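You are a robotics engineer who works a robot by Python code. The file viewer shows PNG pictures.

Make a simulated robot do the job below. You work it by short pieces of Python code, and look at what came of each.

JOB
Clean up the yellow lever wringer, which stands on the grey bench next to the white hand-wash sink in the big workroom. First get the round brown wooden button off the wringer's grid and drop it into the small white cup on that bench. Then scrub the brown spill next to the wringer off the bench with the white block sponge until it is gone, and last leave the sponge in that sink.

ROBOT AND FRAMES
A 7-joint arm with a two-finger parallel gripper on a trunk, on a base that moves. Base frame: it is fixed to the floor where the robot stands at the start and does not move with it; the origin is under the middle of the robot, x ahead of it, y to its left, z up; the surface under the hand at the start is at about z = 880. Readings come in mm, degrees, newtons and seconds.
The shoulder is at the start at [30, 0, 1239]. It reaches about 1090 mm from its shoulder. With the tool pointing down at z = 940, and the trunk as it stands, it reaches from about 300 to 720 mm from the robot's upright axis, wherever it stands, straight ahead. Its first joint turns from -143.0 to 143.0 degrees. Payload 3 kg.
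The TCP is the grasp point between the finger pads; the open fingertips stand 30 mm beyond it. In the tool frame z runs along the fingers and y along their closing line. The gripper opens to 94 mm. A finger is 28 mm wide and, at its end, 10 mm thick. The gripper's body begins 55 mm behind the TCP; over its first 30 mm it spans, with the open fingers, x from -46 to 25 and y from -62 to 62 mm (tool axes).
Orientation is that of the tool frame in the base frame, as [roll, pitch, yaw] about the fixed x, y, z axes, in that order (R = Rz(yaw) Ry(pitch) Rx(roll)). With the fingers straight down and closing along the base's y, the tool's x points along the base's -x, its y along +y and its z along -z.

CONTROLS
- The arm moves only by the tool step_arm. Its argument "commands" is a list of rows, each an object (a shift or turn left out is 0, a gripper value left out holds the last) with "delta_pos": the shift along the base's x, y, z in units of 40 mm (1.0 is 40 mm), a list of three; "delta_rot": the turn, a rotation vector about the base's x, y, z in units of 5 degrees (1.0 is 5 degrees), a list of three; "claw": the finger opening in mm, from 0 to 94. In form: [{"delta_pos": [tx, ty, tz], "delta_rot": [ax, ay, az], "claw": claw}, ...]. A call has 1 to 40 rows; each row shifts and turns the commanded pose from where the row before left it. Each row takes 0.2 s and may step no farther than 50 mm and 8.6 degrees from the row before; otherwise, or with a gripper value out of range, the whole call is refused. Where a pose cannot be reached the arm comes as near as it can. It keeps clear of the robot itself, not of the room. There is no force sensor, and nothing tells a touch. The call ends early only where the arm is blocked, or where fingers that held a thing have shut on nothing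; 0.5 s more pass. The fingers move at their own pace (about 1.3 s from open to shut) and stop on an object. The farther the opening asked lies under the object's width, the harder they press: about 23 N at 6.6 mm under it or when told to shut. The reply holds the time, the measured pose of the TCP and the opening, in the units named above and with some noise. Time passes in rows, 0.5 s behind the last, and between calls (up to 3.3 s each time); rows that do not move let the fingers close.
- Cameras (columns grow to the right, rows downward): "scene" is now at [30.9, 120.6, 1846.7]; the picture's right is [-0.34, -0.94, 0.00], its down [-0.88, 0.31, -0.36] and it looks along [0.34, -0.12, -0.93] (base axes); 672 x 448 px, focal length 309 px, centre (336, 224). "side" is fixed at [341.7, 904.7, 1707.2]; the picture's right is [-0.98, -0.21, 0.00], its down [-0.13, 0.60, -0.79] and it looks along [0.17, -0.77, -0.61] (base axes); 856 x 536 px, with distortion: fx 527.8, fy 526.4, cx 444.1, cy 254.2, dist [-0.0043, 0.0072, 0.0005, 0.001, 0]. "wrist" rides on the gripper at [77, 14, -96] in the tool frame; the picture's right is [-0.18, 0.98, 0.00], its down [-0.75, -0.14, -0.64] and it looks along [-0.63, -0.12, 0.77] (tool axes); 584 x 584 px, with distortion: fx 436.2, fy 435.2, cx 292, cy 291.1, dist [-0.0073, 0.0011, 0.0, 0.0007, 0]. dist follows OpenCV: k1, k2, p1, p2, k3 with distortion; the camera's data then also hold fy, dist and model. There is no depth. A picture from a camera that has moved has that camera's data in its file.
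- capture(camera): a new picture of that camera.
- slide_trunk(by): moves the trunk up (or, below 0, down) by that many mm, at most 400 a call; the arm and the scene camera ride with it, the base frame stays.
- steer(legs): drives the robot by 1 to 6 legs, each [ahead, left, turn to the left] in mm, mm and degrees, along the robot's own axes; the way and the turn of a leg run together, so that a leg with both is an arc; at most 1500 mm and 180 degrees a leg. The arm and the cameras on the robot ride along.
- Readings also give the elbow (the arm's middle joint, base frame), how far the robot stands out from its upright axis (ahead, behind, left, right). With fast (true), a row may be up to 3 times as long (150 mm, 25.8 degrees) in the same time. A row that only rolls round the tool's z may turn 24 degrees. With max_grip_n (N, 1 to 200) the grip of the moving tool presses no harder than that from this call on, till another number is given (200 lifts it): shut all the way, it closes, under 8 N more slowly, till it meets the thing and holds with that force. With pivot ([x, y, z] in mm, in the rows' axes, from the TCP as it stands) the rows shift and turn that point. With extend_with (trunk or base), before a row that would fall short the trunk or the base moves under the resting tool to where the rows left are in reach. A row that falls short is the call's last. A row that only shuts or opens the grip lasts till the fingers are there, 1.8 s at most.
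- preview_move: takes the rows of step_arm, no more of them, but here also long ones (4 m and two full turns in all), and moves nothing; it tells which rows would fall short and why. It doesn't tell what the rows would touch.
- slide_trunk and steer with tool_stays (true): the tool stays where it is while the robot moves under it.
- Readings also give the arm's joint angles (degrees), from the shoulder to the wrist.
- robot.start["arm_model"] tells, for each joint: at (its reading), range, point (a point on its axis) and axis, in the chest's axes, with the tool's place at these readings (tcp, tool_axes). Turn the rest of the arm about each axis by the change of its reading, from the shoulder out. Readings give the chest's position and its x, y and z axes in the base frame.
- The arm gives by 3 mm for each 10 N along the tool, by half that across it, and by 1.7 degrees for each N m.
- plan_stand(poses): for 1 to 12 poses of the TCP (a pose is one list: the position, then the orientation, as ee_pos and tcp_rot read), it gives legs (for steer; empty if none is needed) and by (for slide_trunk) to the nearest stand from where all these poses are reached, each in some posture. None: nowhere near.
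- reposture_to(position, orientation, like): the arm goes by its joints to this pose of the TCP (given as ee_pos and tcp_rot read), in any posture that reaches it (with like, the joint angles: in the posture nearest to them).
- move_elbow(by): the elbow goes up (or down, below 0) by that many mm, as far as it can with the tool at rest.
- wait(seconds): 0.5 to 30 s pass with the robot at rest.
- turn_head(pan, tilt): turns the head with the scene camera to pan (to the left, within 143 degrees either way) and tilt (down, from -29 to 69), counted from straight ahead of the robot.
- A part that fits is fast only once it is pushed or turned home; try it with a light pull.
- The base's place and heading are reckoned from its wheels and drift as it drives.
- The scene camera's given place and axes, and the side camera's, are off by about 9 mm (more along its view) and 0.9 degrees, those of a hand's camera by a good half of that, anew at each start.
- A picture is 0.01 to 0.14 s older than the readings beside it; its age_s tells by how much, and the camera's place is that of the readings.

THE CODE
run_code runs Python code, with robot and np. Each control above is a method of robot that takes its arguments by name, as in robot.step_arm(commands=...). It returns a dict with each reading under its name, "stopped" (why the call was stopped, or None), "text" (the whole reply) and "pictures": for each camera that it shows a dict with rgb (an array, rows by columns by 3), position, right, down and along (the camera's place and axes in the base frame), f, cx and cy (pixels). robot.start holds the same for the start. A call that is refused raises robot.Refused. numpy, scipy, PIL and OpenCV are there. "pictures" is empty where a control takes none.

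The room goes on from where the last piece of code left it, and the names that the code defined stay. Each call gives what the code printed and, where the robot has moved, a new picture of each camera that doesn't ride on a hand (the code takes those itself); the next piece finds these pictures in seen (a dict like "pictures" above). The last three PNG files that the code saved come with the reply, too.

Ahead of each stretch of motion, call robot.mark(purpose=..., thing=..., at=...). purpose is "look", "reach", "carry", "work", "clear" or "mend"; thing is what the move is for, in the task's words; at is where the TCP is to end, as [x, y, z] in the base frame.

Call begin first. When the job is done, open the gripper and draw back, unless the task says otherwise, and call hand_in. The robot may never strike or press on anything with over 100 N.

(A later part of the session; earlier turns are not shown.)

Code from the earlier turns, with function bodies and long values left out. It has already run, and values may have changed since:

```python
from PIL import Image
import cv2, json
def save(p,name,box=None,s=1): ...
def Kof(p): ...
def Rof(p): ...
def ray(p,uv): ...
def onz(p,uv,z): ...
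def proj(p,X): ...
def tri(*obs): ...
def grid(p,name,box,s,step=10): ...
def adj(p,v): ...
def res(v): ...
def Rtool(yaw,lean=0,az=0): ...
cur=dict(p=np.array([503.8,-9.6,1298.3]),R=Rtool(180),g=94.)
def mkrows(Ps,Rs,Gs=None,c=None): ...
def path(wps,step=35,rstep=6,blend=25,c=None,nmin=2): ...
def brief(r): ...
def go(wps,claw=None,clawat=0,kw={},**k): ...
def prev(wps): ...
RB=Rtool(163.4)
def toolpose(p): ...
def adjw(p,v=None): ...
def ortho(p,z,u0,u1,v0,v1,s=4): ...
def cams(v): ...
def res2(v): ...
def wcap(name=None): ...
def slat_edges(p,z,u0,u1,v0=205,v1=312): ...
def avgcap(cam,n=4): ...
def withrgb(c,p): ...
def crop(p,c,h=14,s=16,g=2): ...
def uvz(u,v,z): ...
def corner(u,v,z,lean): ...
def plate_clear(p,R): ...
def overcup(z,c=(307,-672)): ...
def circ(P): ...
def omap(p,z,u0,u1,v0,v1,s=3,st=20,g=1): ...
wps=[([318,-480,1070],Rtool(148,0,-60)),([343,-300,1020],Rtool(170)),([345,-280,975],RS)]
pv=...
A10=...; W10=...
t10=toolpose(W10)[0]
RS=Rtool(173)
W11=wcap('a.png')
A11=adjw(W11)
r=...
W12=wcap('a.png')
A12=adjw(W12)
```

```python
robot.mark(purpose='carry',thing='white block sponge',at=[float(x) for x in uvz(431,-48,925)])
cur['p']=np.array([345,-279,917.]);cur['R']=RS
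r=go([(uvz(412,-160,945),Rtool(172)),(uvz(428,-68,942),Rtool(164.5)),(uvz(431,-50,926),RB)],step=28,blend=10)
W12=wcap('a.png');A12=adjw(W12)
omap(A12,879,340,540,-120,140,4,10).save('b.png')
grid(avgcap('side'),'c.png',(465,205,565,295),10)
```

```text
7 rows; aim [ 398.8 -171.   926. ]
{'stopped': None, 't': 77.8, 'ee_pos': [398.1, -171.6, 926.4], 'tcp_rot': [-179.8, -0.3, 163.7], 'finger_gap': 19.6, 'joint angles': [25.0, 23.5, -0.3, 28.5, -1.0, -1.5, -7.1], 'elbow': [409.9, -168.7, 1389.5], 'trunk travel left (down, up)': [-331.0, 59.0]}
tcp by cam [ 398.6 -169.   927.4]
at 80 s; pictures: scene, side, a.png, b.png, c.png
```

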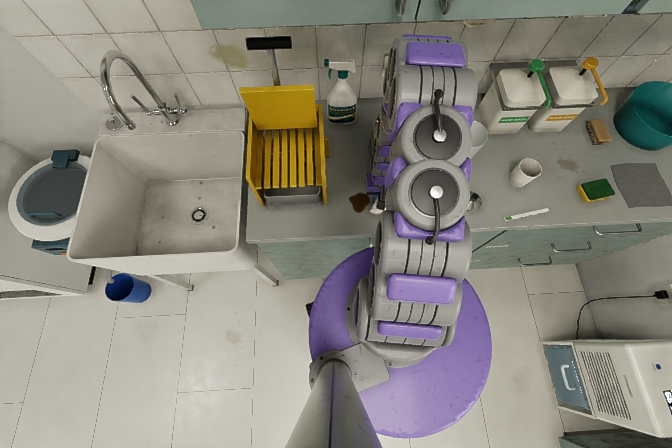

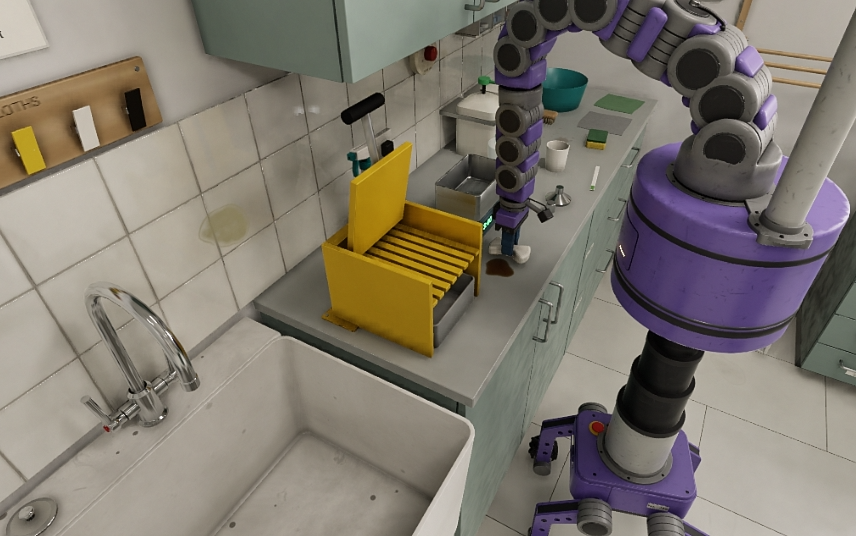

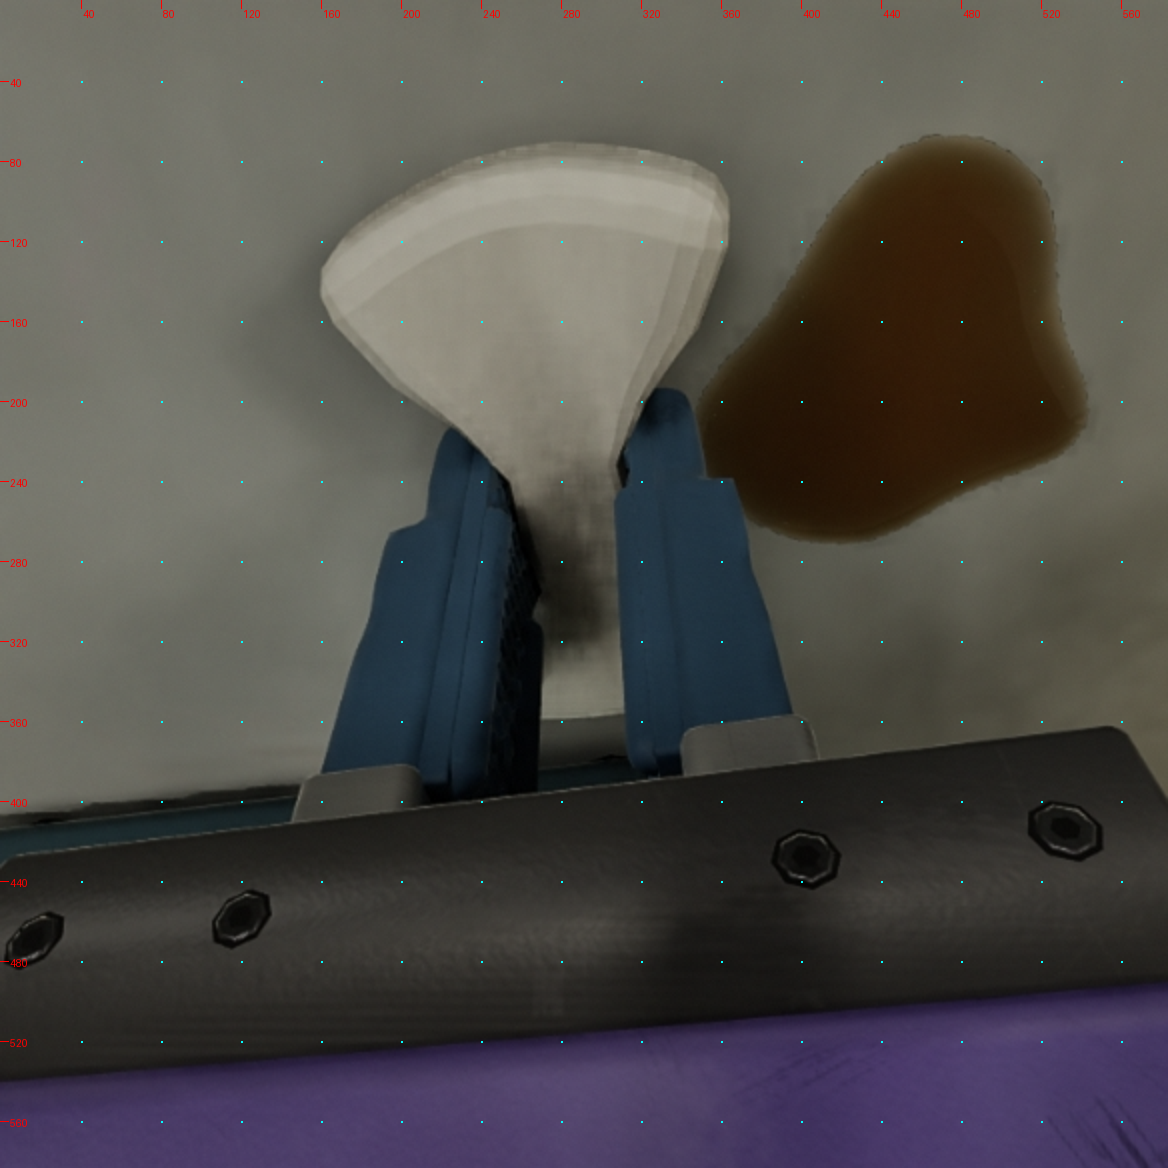

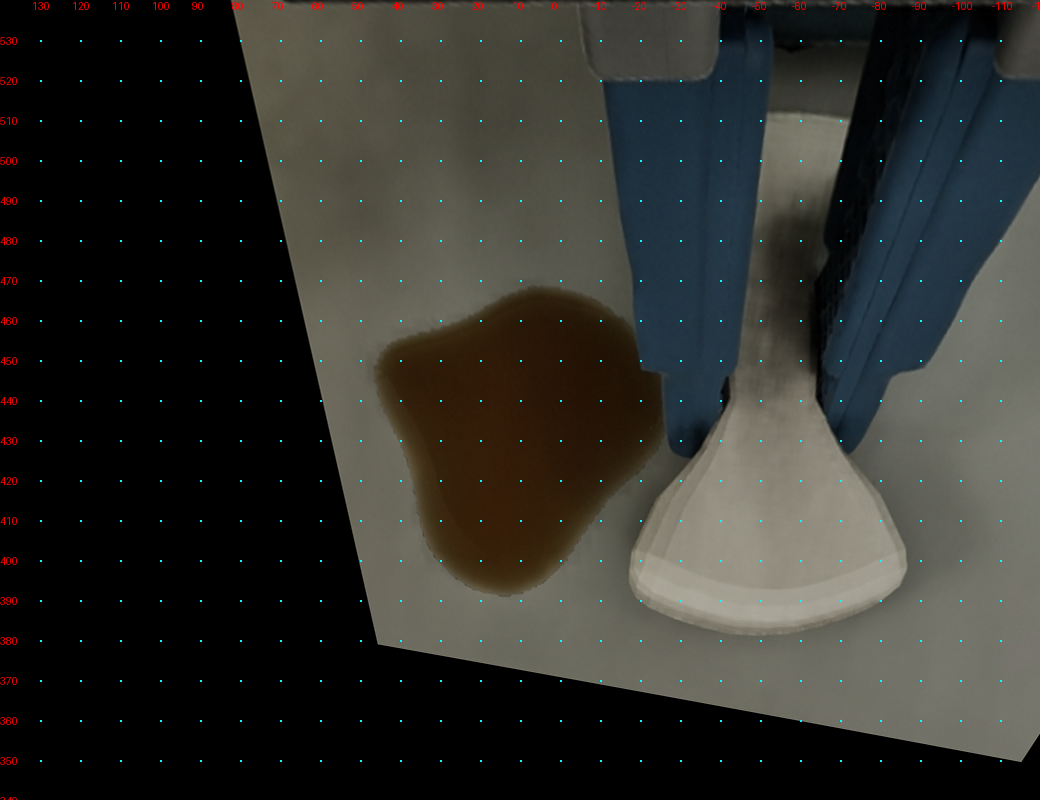

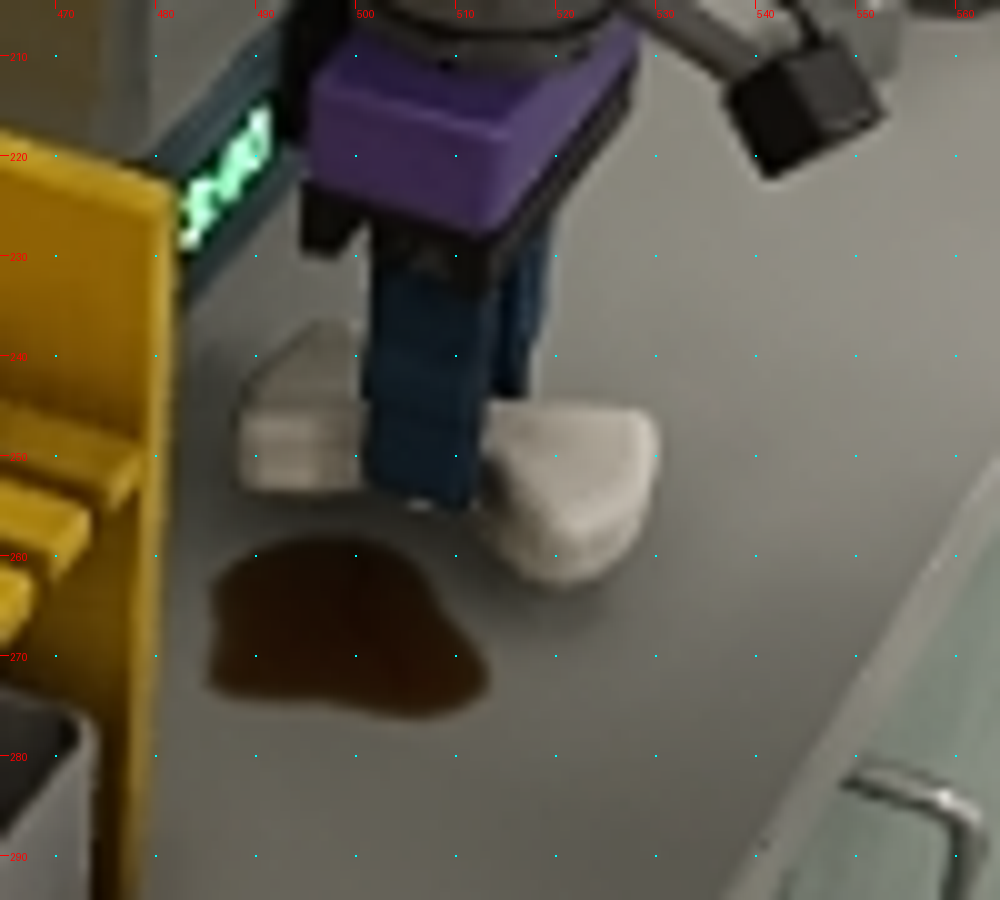

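```python
def strokes(pts,z,n=4):
    P=[];a=np.array(pts[0],float)
    for b in pts[1:]:
        b=np.array(b,float)
        for k in range(1,n+1):
            f=.5-.5*np.cos(np.pi*k/n);f=.6*f+.4*k/n;q=a+(b-a)*f;P.append(uvz(q[0],q[1],z))
        a=b
    return P
ZS=913
Ps=[uvz(431,-48,918),uvz(431,-45,ZS)]+strokes([(431,-45),(428,43),(434,-40),(424,43),(431,-48)],ZS)
robot.mark(purpose='work',thing='brown spill',at=[float(x) for x in Ps[-1]])
r=robot.step_arm(commands=mkrows(Ps,[RB]*len(Ps)));cur['p']=Ps[-1];brief(r)
W13=wcap('a.png');A13=adjw(W13)
grid(avgcap('side'),'c.png',(465,205,565,295),10)
```

```text
{'stopped': None, 't': 83.5, 'ee_pos': [399.9, -168.1, 913.8], 'tcp_rot': [179.7, 0.1, 163.3], 'finger_gap': 19.7, 'joint angles': [24.5, 24.1, 0.3, 28.2, -1.5, -1.8, -6.9], 'elbow': [410.7, -175.9, 1376.4], 'trunk travel left (down, up)': [-331.0, 59.0]}
tcp by cam [ 399.6 -167.9  914.5]
at 84 s; pictures: scene, side, a.png, c.png
```

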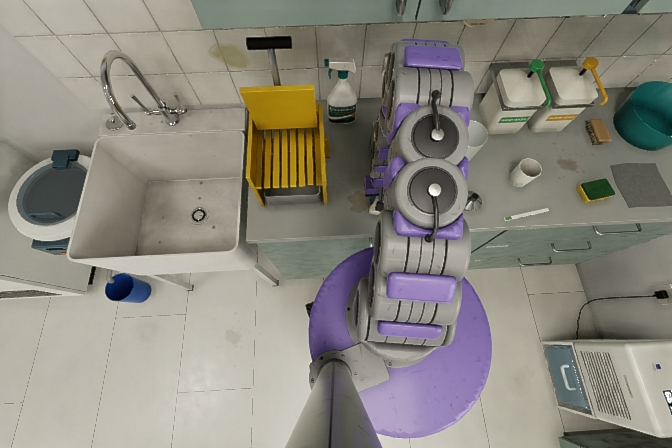

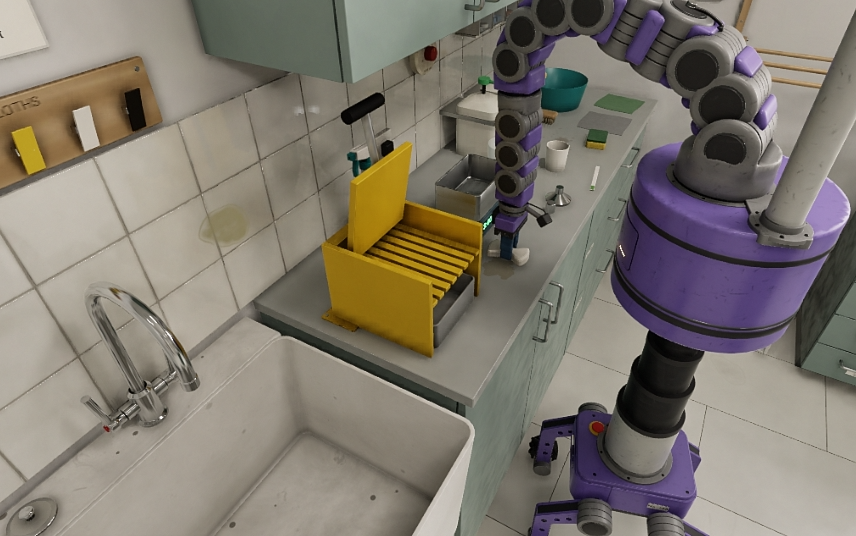

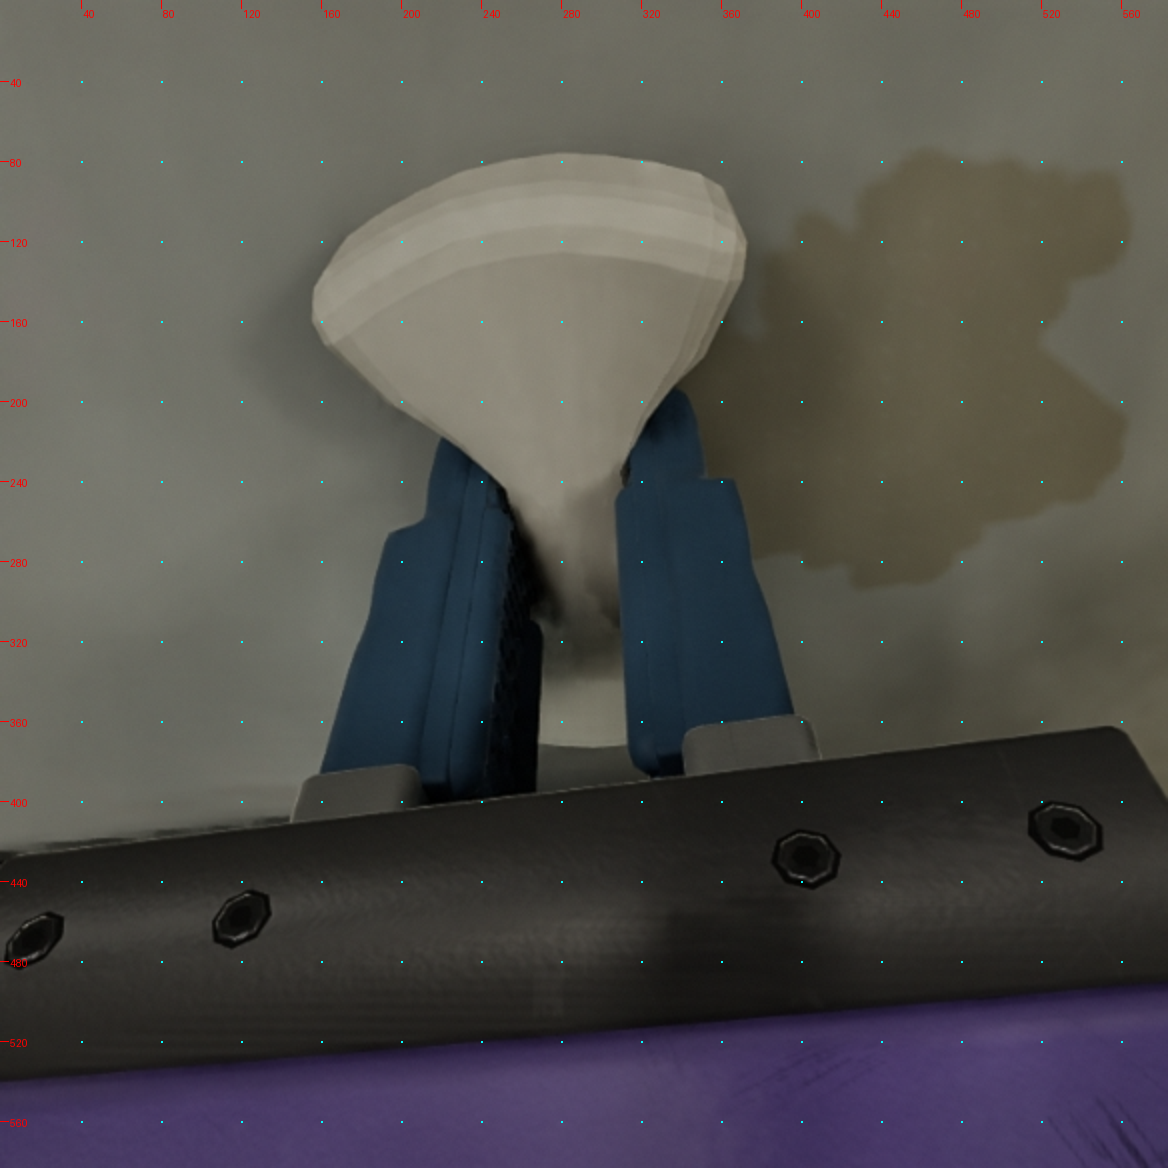

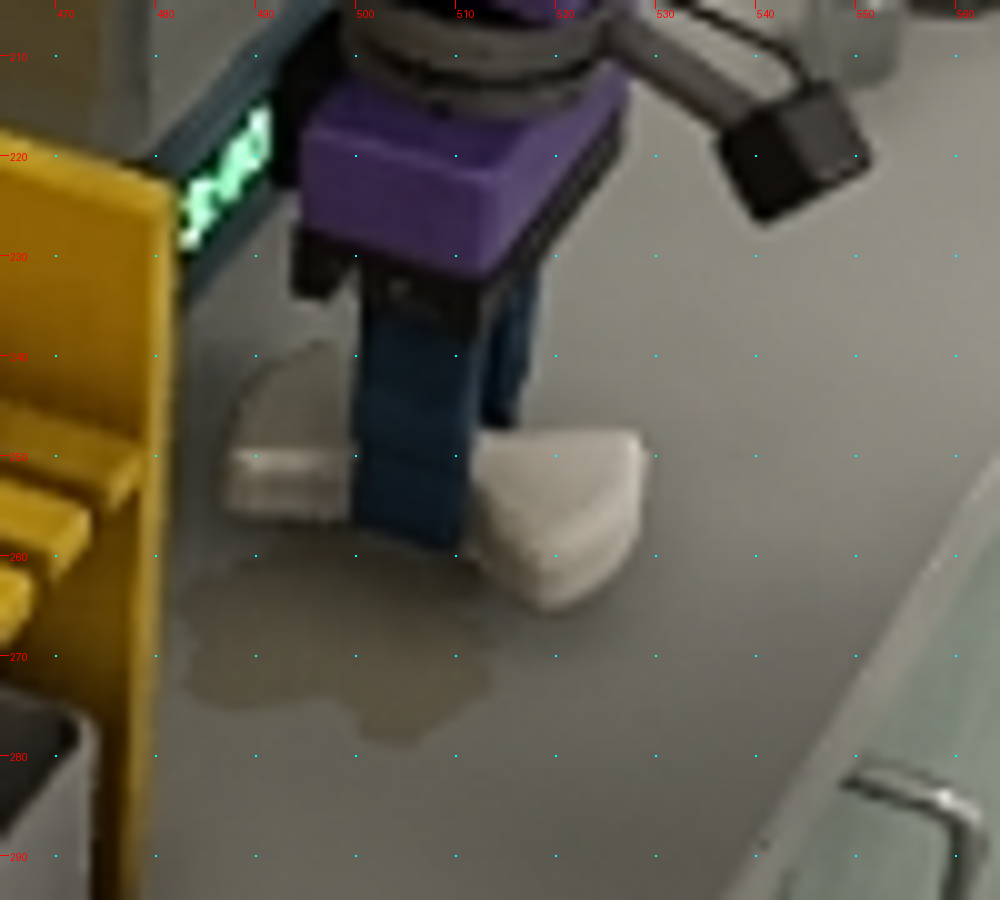

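```python
def stain(p,name=None):
    o=cv2.GaussianBlur(ortho(p,879,370,500,-60,80,4).astype(float),(0,0),3)
    m=(o[...,0]-o[...,2])/(o[...,1]+1);return m
def smap(*ps):
    return Image.fromarray(np.hstack([cv2.applyColorMap(np.clip((stain(p)-.08)*850,0,255).astype(np.uint8),cv2.COLORMAP_JET)[...,::-1] for p in ps]))
ZS=911
Ps=strokes([(431,-48),(431,44),(438,-36),(436,44),(424,-36),(422,44),(431,-36),(431,44),(431,-52)],ZS)
robot.mark(purpose='work',thing='brown spill',at=[float(x) for x in Ps[-1]])
r=robot.step_arm(commands=mkrows(Ps,[RB]*len(Ps)));cur['p']=Ps[-1];brief(r)
W14=wcap('a.png');A14=adjw(W14)
smap(A13,A14).save('b.png')
grid(avgcap('side'),'c.png',(465,205,565,295),10)
```

```text
{'stopped': None, 't': 91.2, 'ee_pos': [398.6, -173.9, 912.4], 'tcp_rot': [179.7, 0.1, 163.3], 'finger_gap': 19.8, 'joint angles': [25.3, 24.2, 0.3, 28.1, -2.2, -1.7, -7.1], 'elbow': [411.0, -182.7, 1375.4], 'trunk travel left (down, up)': [-331.0, 59.0]}
tcp by cam [ 397.3 -171.1  914.3]
at 92 s; pictures: scene, side, a.png, b.png, c.png
```

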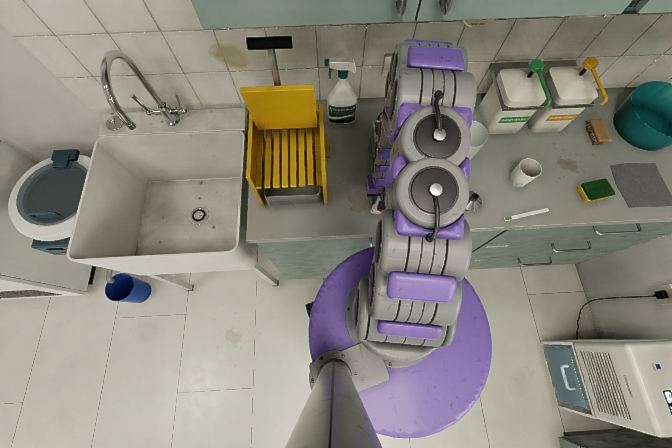

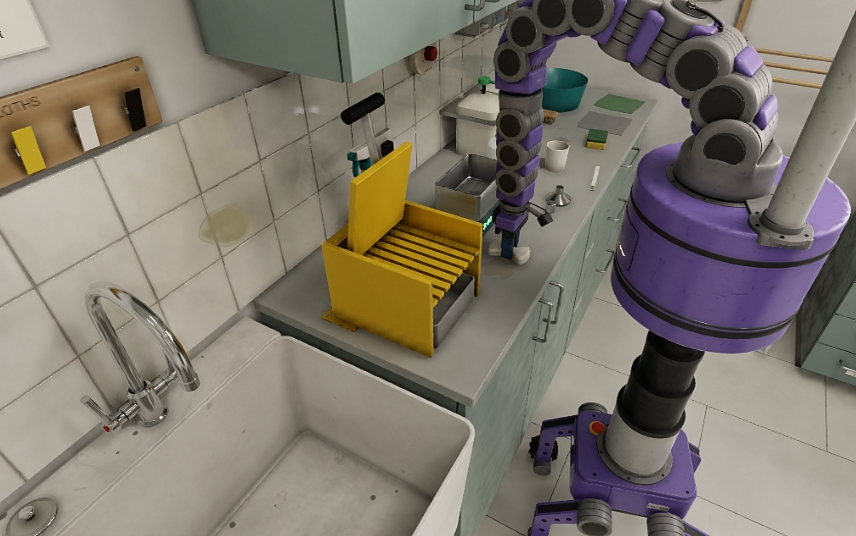

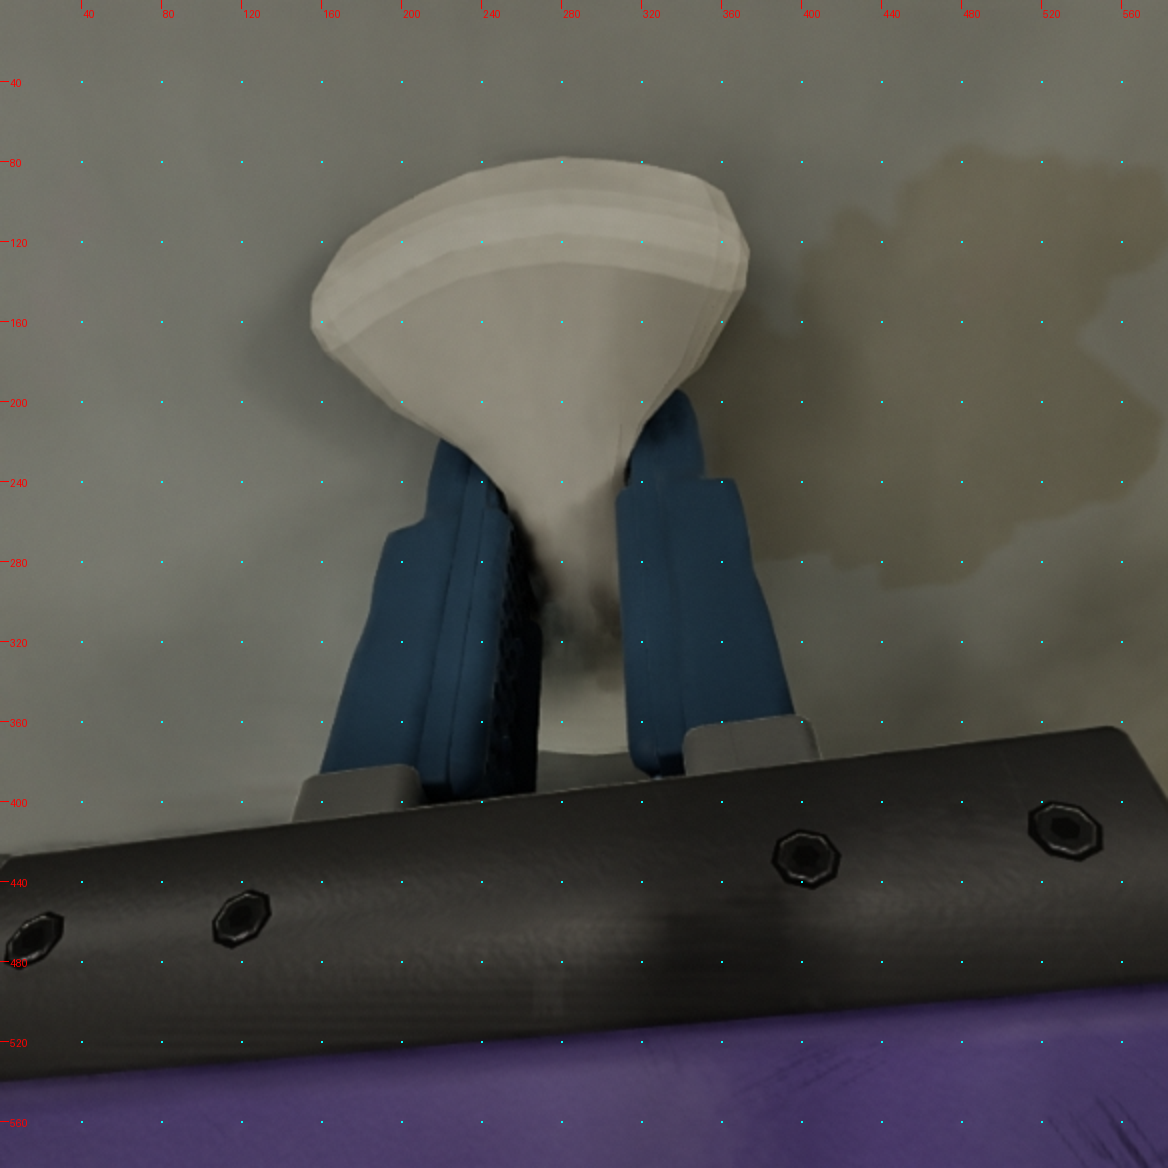

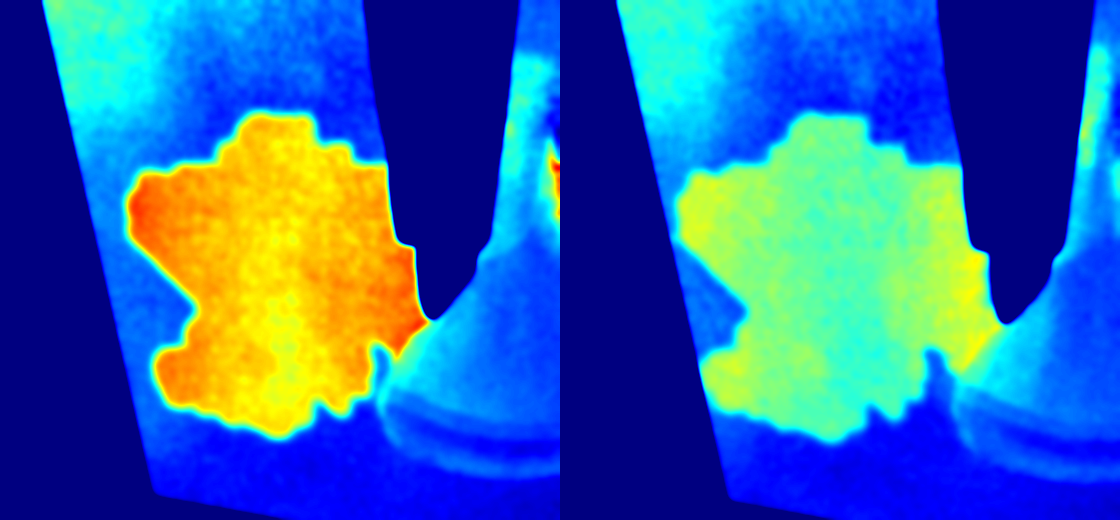

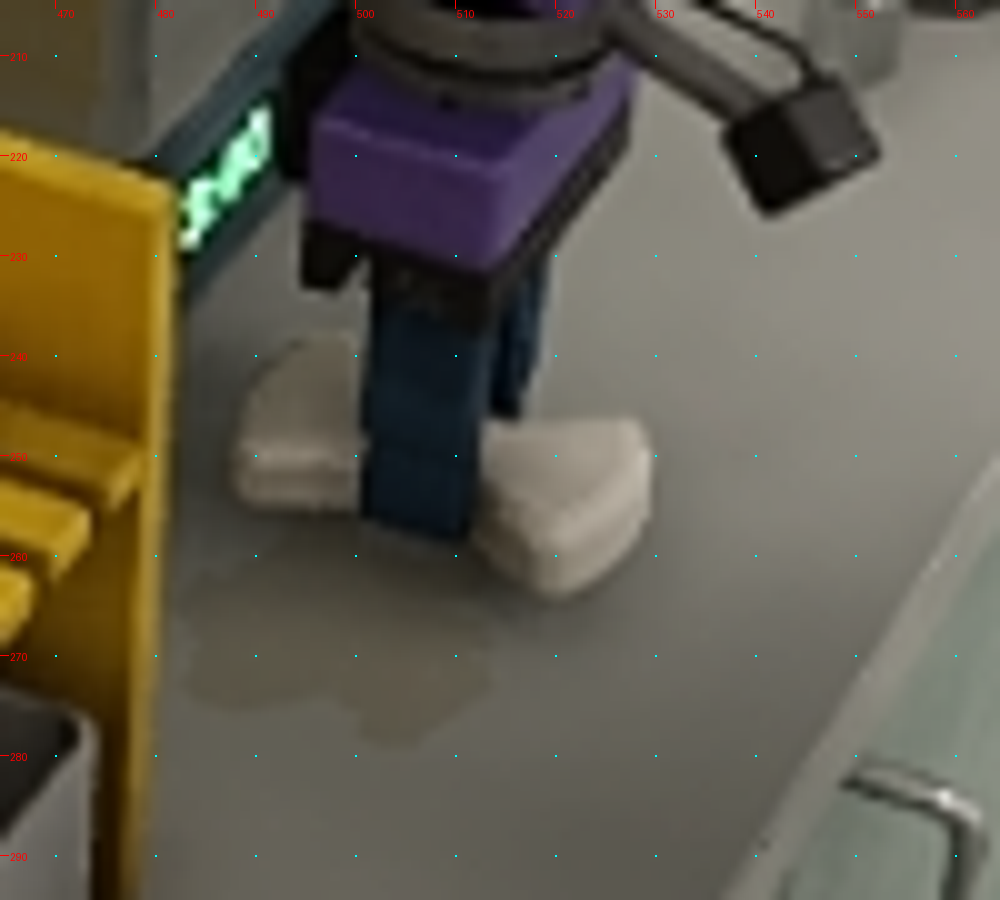

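```python
def loops(n,z,uc=431,vc=8,ru=24,rv=37,m=8):
    P=[]
    for k in range(1,n*m+1):
        a=2*np.pi*k/m;s_,c_=np.sin(a),np.cos(a)
        P.append(uvz(uc-ru*np.sign(s_)*abs(s_)**.6,vc-rv*np.sign(c_)*abs(c_)**.6,z))
    return P
ZS=909.5
Ps=loops(5,ZS);Ps[-1]=uvz(433,-48,ZS)
robot.mark(purpose='work',thing='brown spill',at=[float(x) for x in Ps[-1]])
r=robot.step_arm(commands=mkrows(Ps,[RB]*len(Ps)));cur['p']=Ps[-1];brief(r)
W15=wcap('a.png');A15=adjw(W15)
smap(A14,A15).save('b.png')
grid(avgcap('side'),'c.png',(465,205,565,295),10)
```

```text
{'stopped': None, 't': 100.5, 'ee_pos': [402.4, -169.1, 911.4], 'tcp_rot': [179.7, 0.2, 163.3], 'finger_gap': 19.8, 'joint angles': [24.6, 24.3, 0.2, 28.0, -2.2, -1.8, -6.2], 'elbow': [414.1, -175.6, 1372.2], 'trunk travel left (down, up)': [-331.0, 59.0]}
tcp by cam [ 401.3 -169.6  911.6]
at 102 s; pictures: scene, side, a.png, b.png, c.png
```

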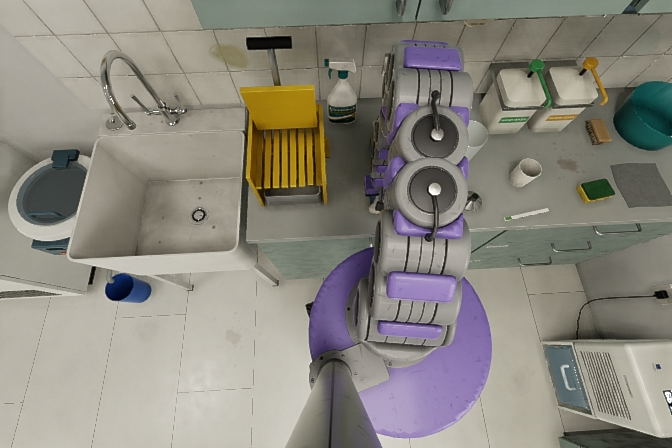

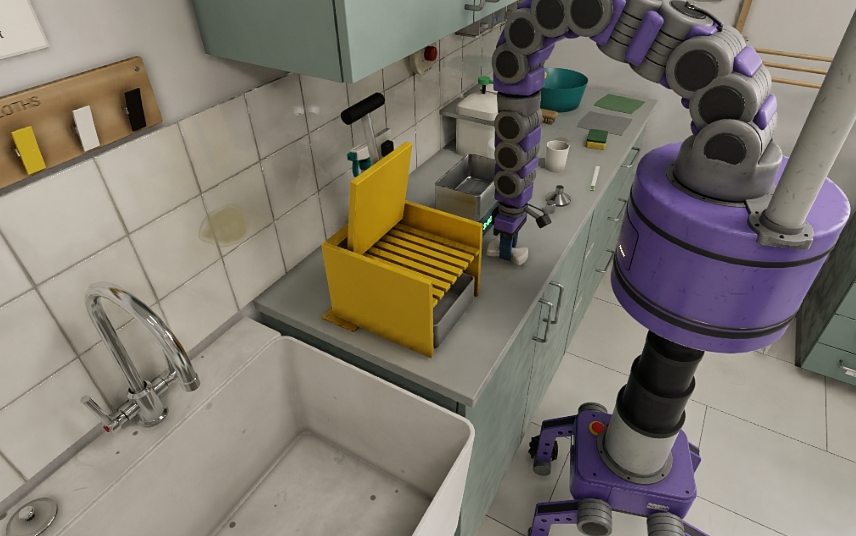

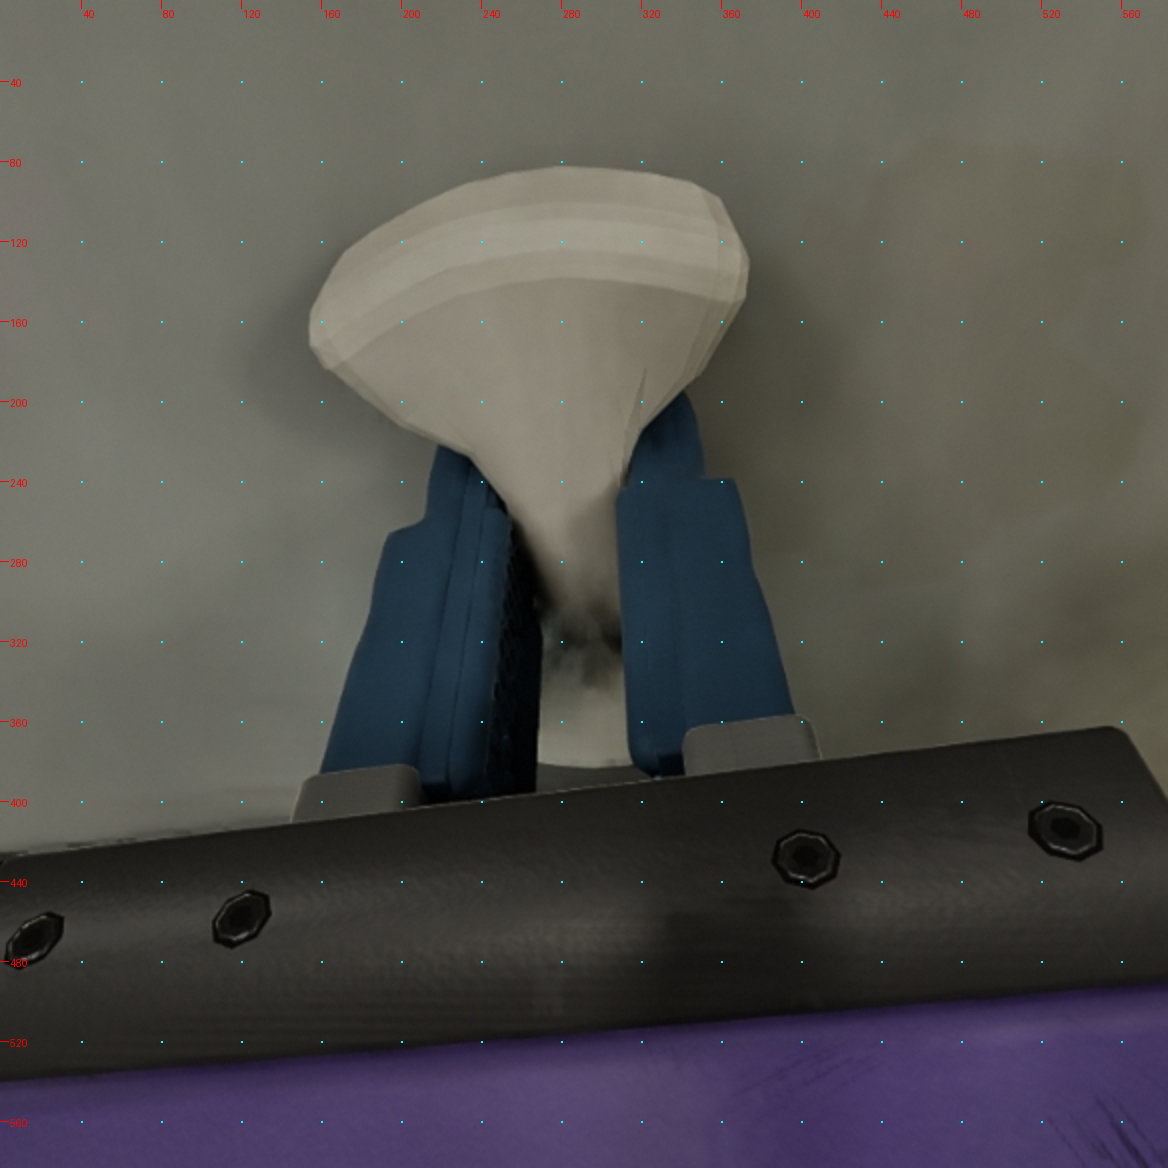

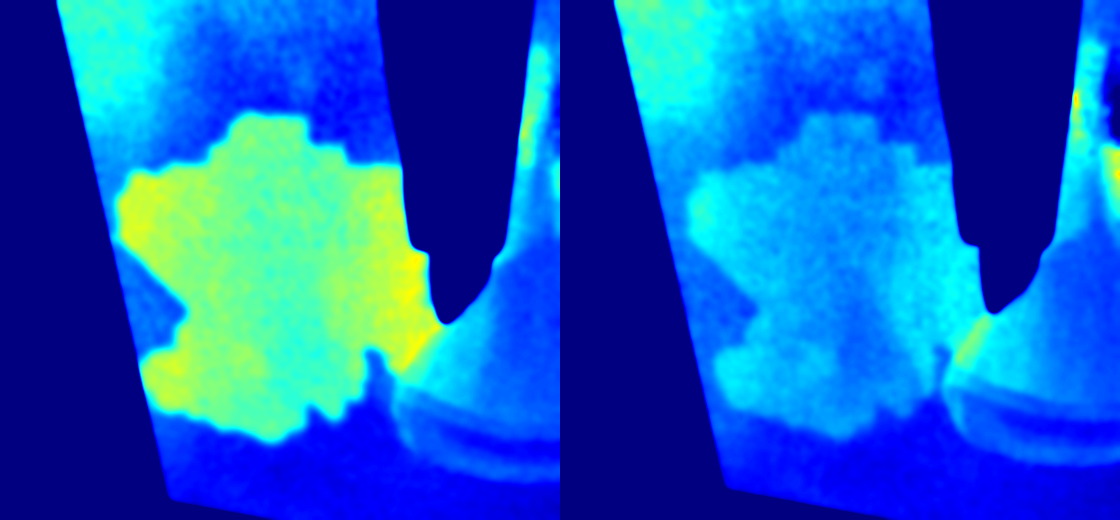

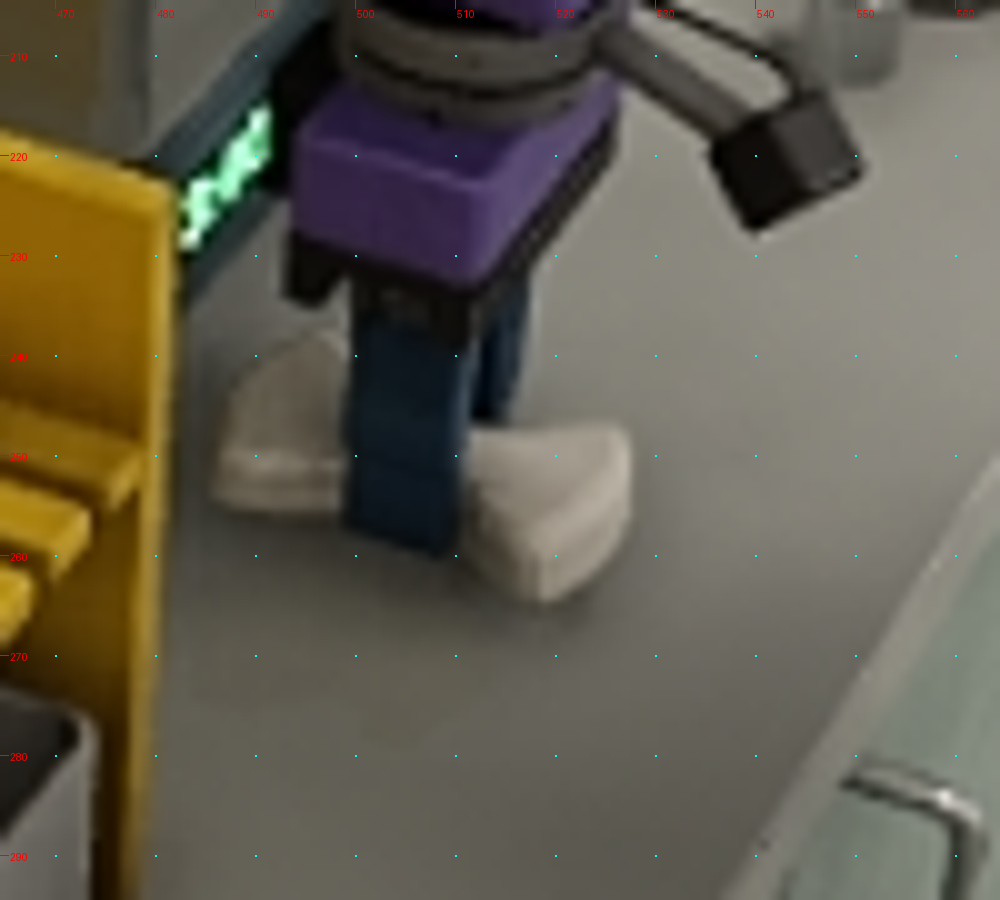

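```python
ZS=909
Ps=loops(5,ZS,uc=428,vc=8,ru=24,rv=35);Ps[-1]=uvz(428,-48,ZS)
robot.mark(purpose='work',thing='brown spill',at=[float(x) for x in Ps[-1]])
r=robot.step_arm(commands=mkrows(Ps,[RB]*len(Ps)));cur['p']=Ps[-1];brief(r)
W16=avgcap('wrist');grid(W16,'a.png',(0,0,584,584),2,40);A16=adjw(W16)
def smap(*ps,lo=.09,g=2200):
    return Image.fromarray(np.hstack([cv2.applyColorMap(np.clip((stain(p)-lo)*g,0,255).astype(np.uint8),cv2.COLORMAP_JET)[...,::-1] for p in ps]))
smap(A15,A16).save('b.png')
grid(avgcap('side'),'c.png',(465,205,565,295),10)
```

```text
{'stopped': None, 't': 110.0, 'ee_pos': [398.1, -167.3, 912.0], 'tcp_rot': [179.8, 0.2, 163.3], 'finger_gap': 19.9, 'joint angles': [24.6, 24.2, 0.1, 28.3, -2.3, -2.0, -5.9], 'elbow': [413.8, -173.6, 1372.9], 'trunk travel left (down, up)': [-331.0, 59.0]}
at 111 s; pictures: scene, side, a.png, b.png, c.png
```

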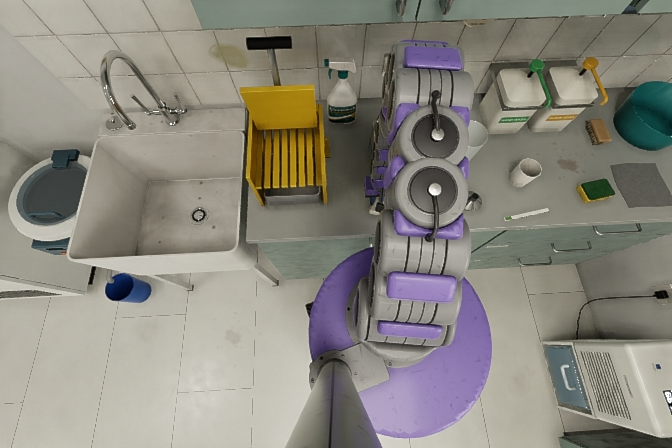

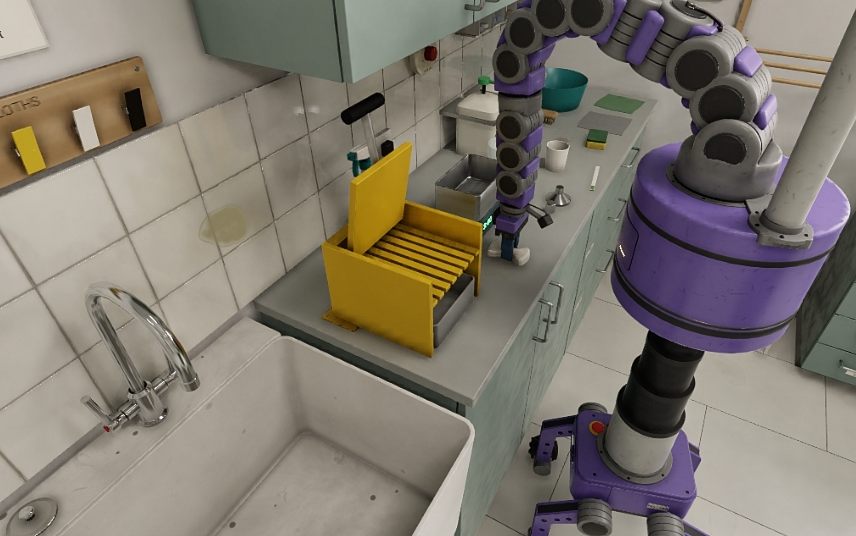

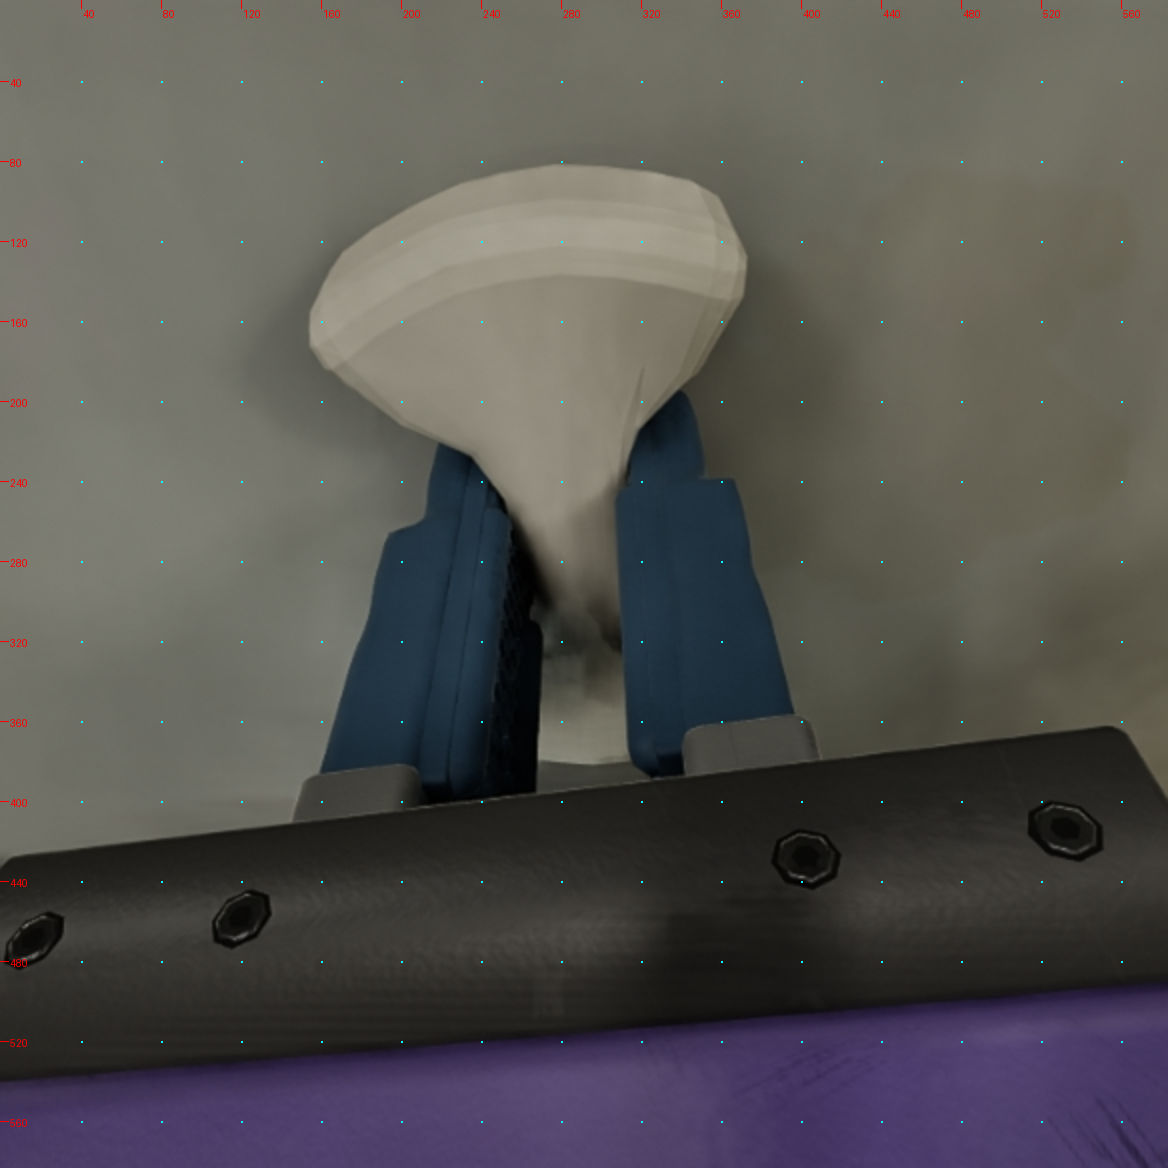

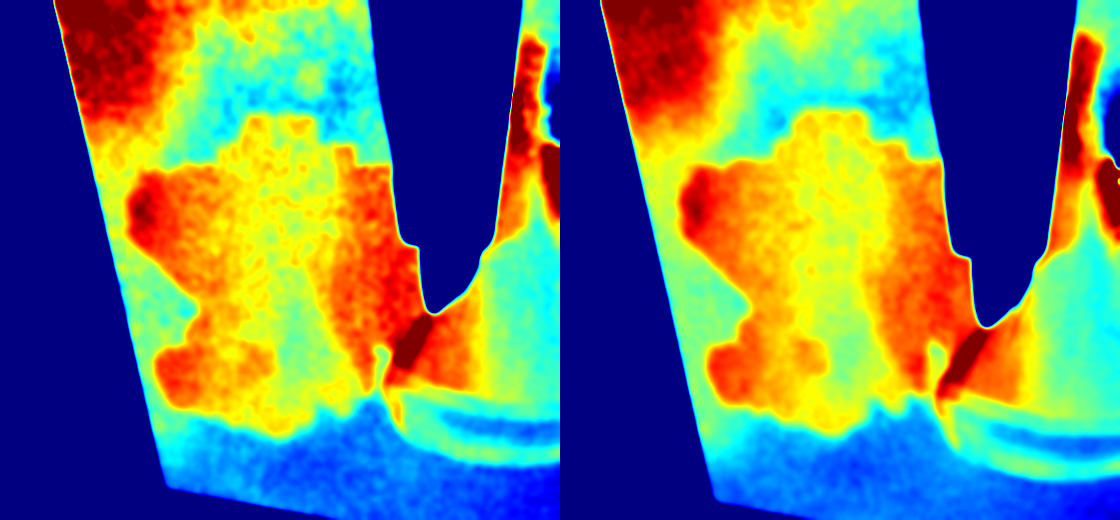

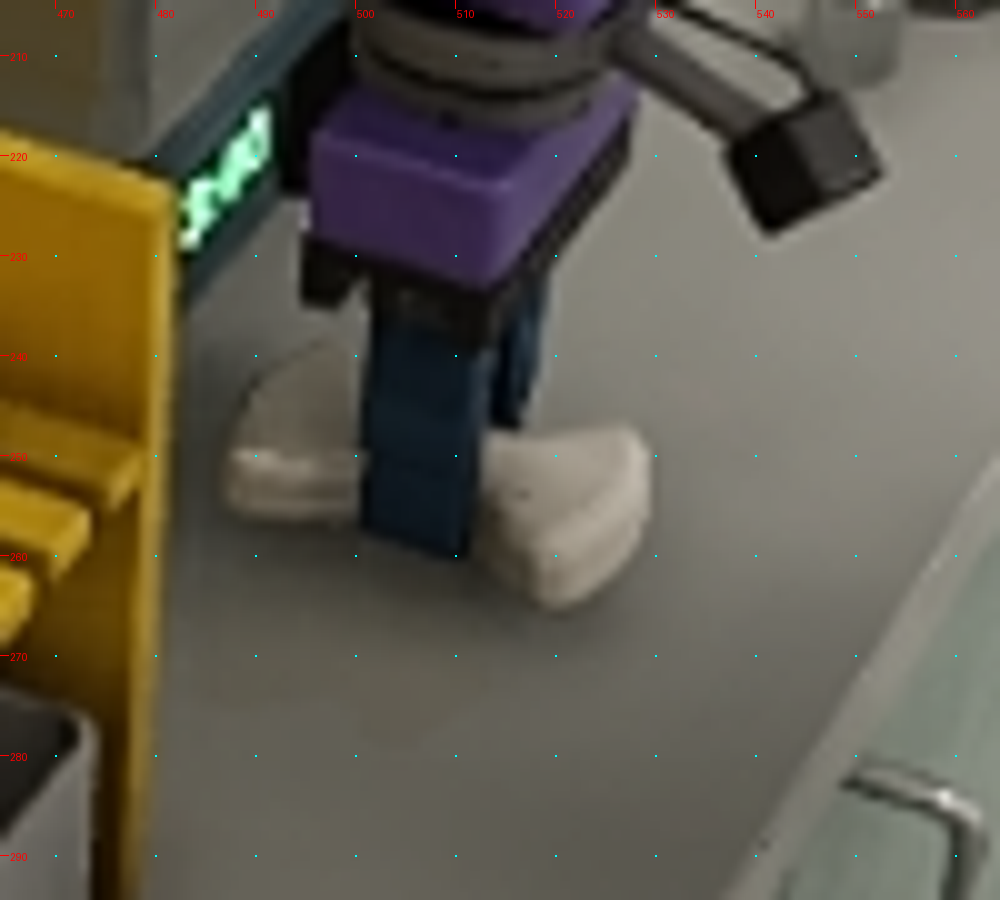

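```python
m13=(stain(A13)>.21).astype(np.uint8);m13[:105]=0;m13[:150,:200]=0;m13[:,365:]=0
m13=cv2.morphologyEx(m13,cv2.MORPH_OPEN,np.ones((5,5)))
def contrast(p):
    o=ortho(p,879,370,500,-60,80,4).astype(float);st=stain(p);ok=cv2.erode(((o.sum(2)>60)&(st>.05)).astype(np.uint8),np.ones((15,15)))>0
    ins=(cv2.erode(m13,np.ones((21,21)))>0)&~(cv2.erode(m13,np.ones((51,51)))>0)&ok
    out=~(cv2.dilate(m13,np.ones((21,21)))>0)&(cv2.dilate(m13,np.ones((51,51)))>0)&ok
    yy,xx=np.mgrid[:o.shape[0],:o.shape[1]];res=[]
    for c in [(280,115),(190,170),(150,260),(195,320),(190,408),(275,435),(345,150)]:
        n=(xx-c[0])**2+(yy-c[1])**2<35**2;res.append(round(float(st[ins&n].mean()-st[out&n].mean()),3))
    return res
W17=avgcap('wrist',6);A17=adjw(W17)
for p in (A13,A14,A15,A16,A17): print(contrast(p))
def enh(p):
    o=ortho(p,879,370,500,-60,80,4).astype(float);return np.clip((o-np.array([98,98,85]))*5+128,0,255).astype(np.uint8)
Image.fromarray(np.vstack([np.hstack([enh(A13),enh(A14)]),np.hstack([enh(A15),enh(A17)])])).save('a.png')
```

```text
[0.147, 0.155, 0.156, 0.146, 0.159, 0.151, 0.145]
[0.092, 0.098, 0.094, 0.084, 0.1, 0.096, 0.093]
[0.028, 0.033, 0.036, 0.027, 0.042, 0.043, 0.027]
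[0.03, 0.033, 0.032, 0.026, 0.043, 0.044, 0.035]
[0.028, 0.034, 0.033, 0.026, 0.044, 0.043, 0.038]
at 115 s; pictures: a.png
```

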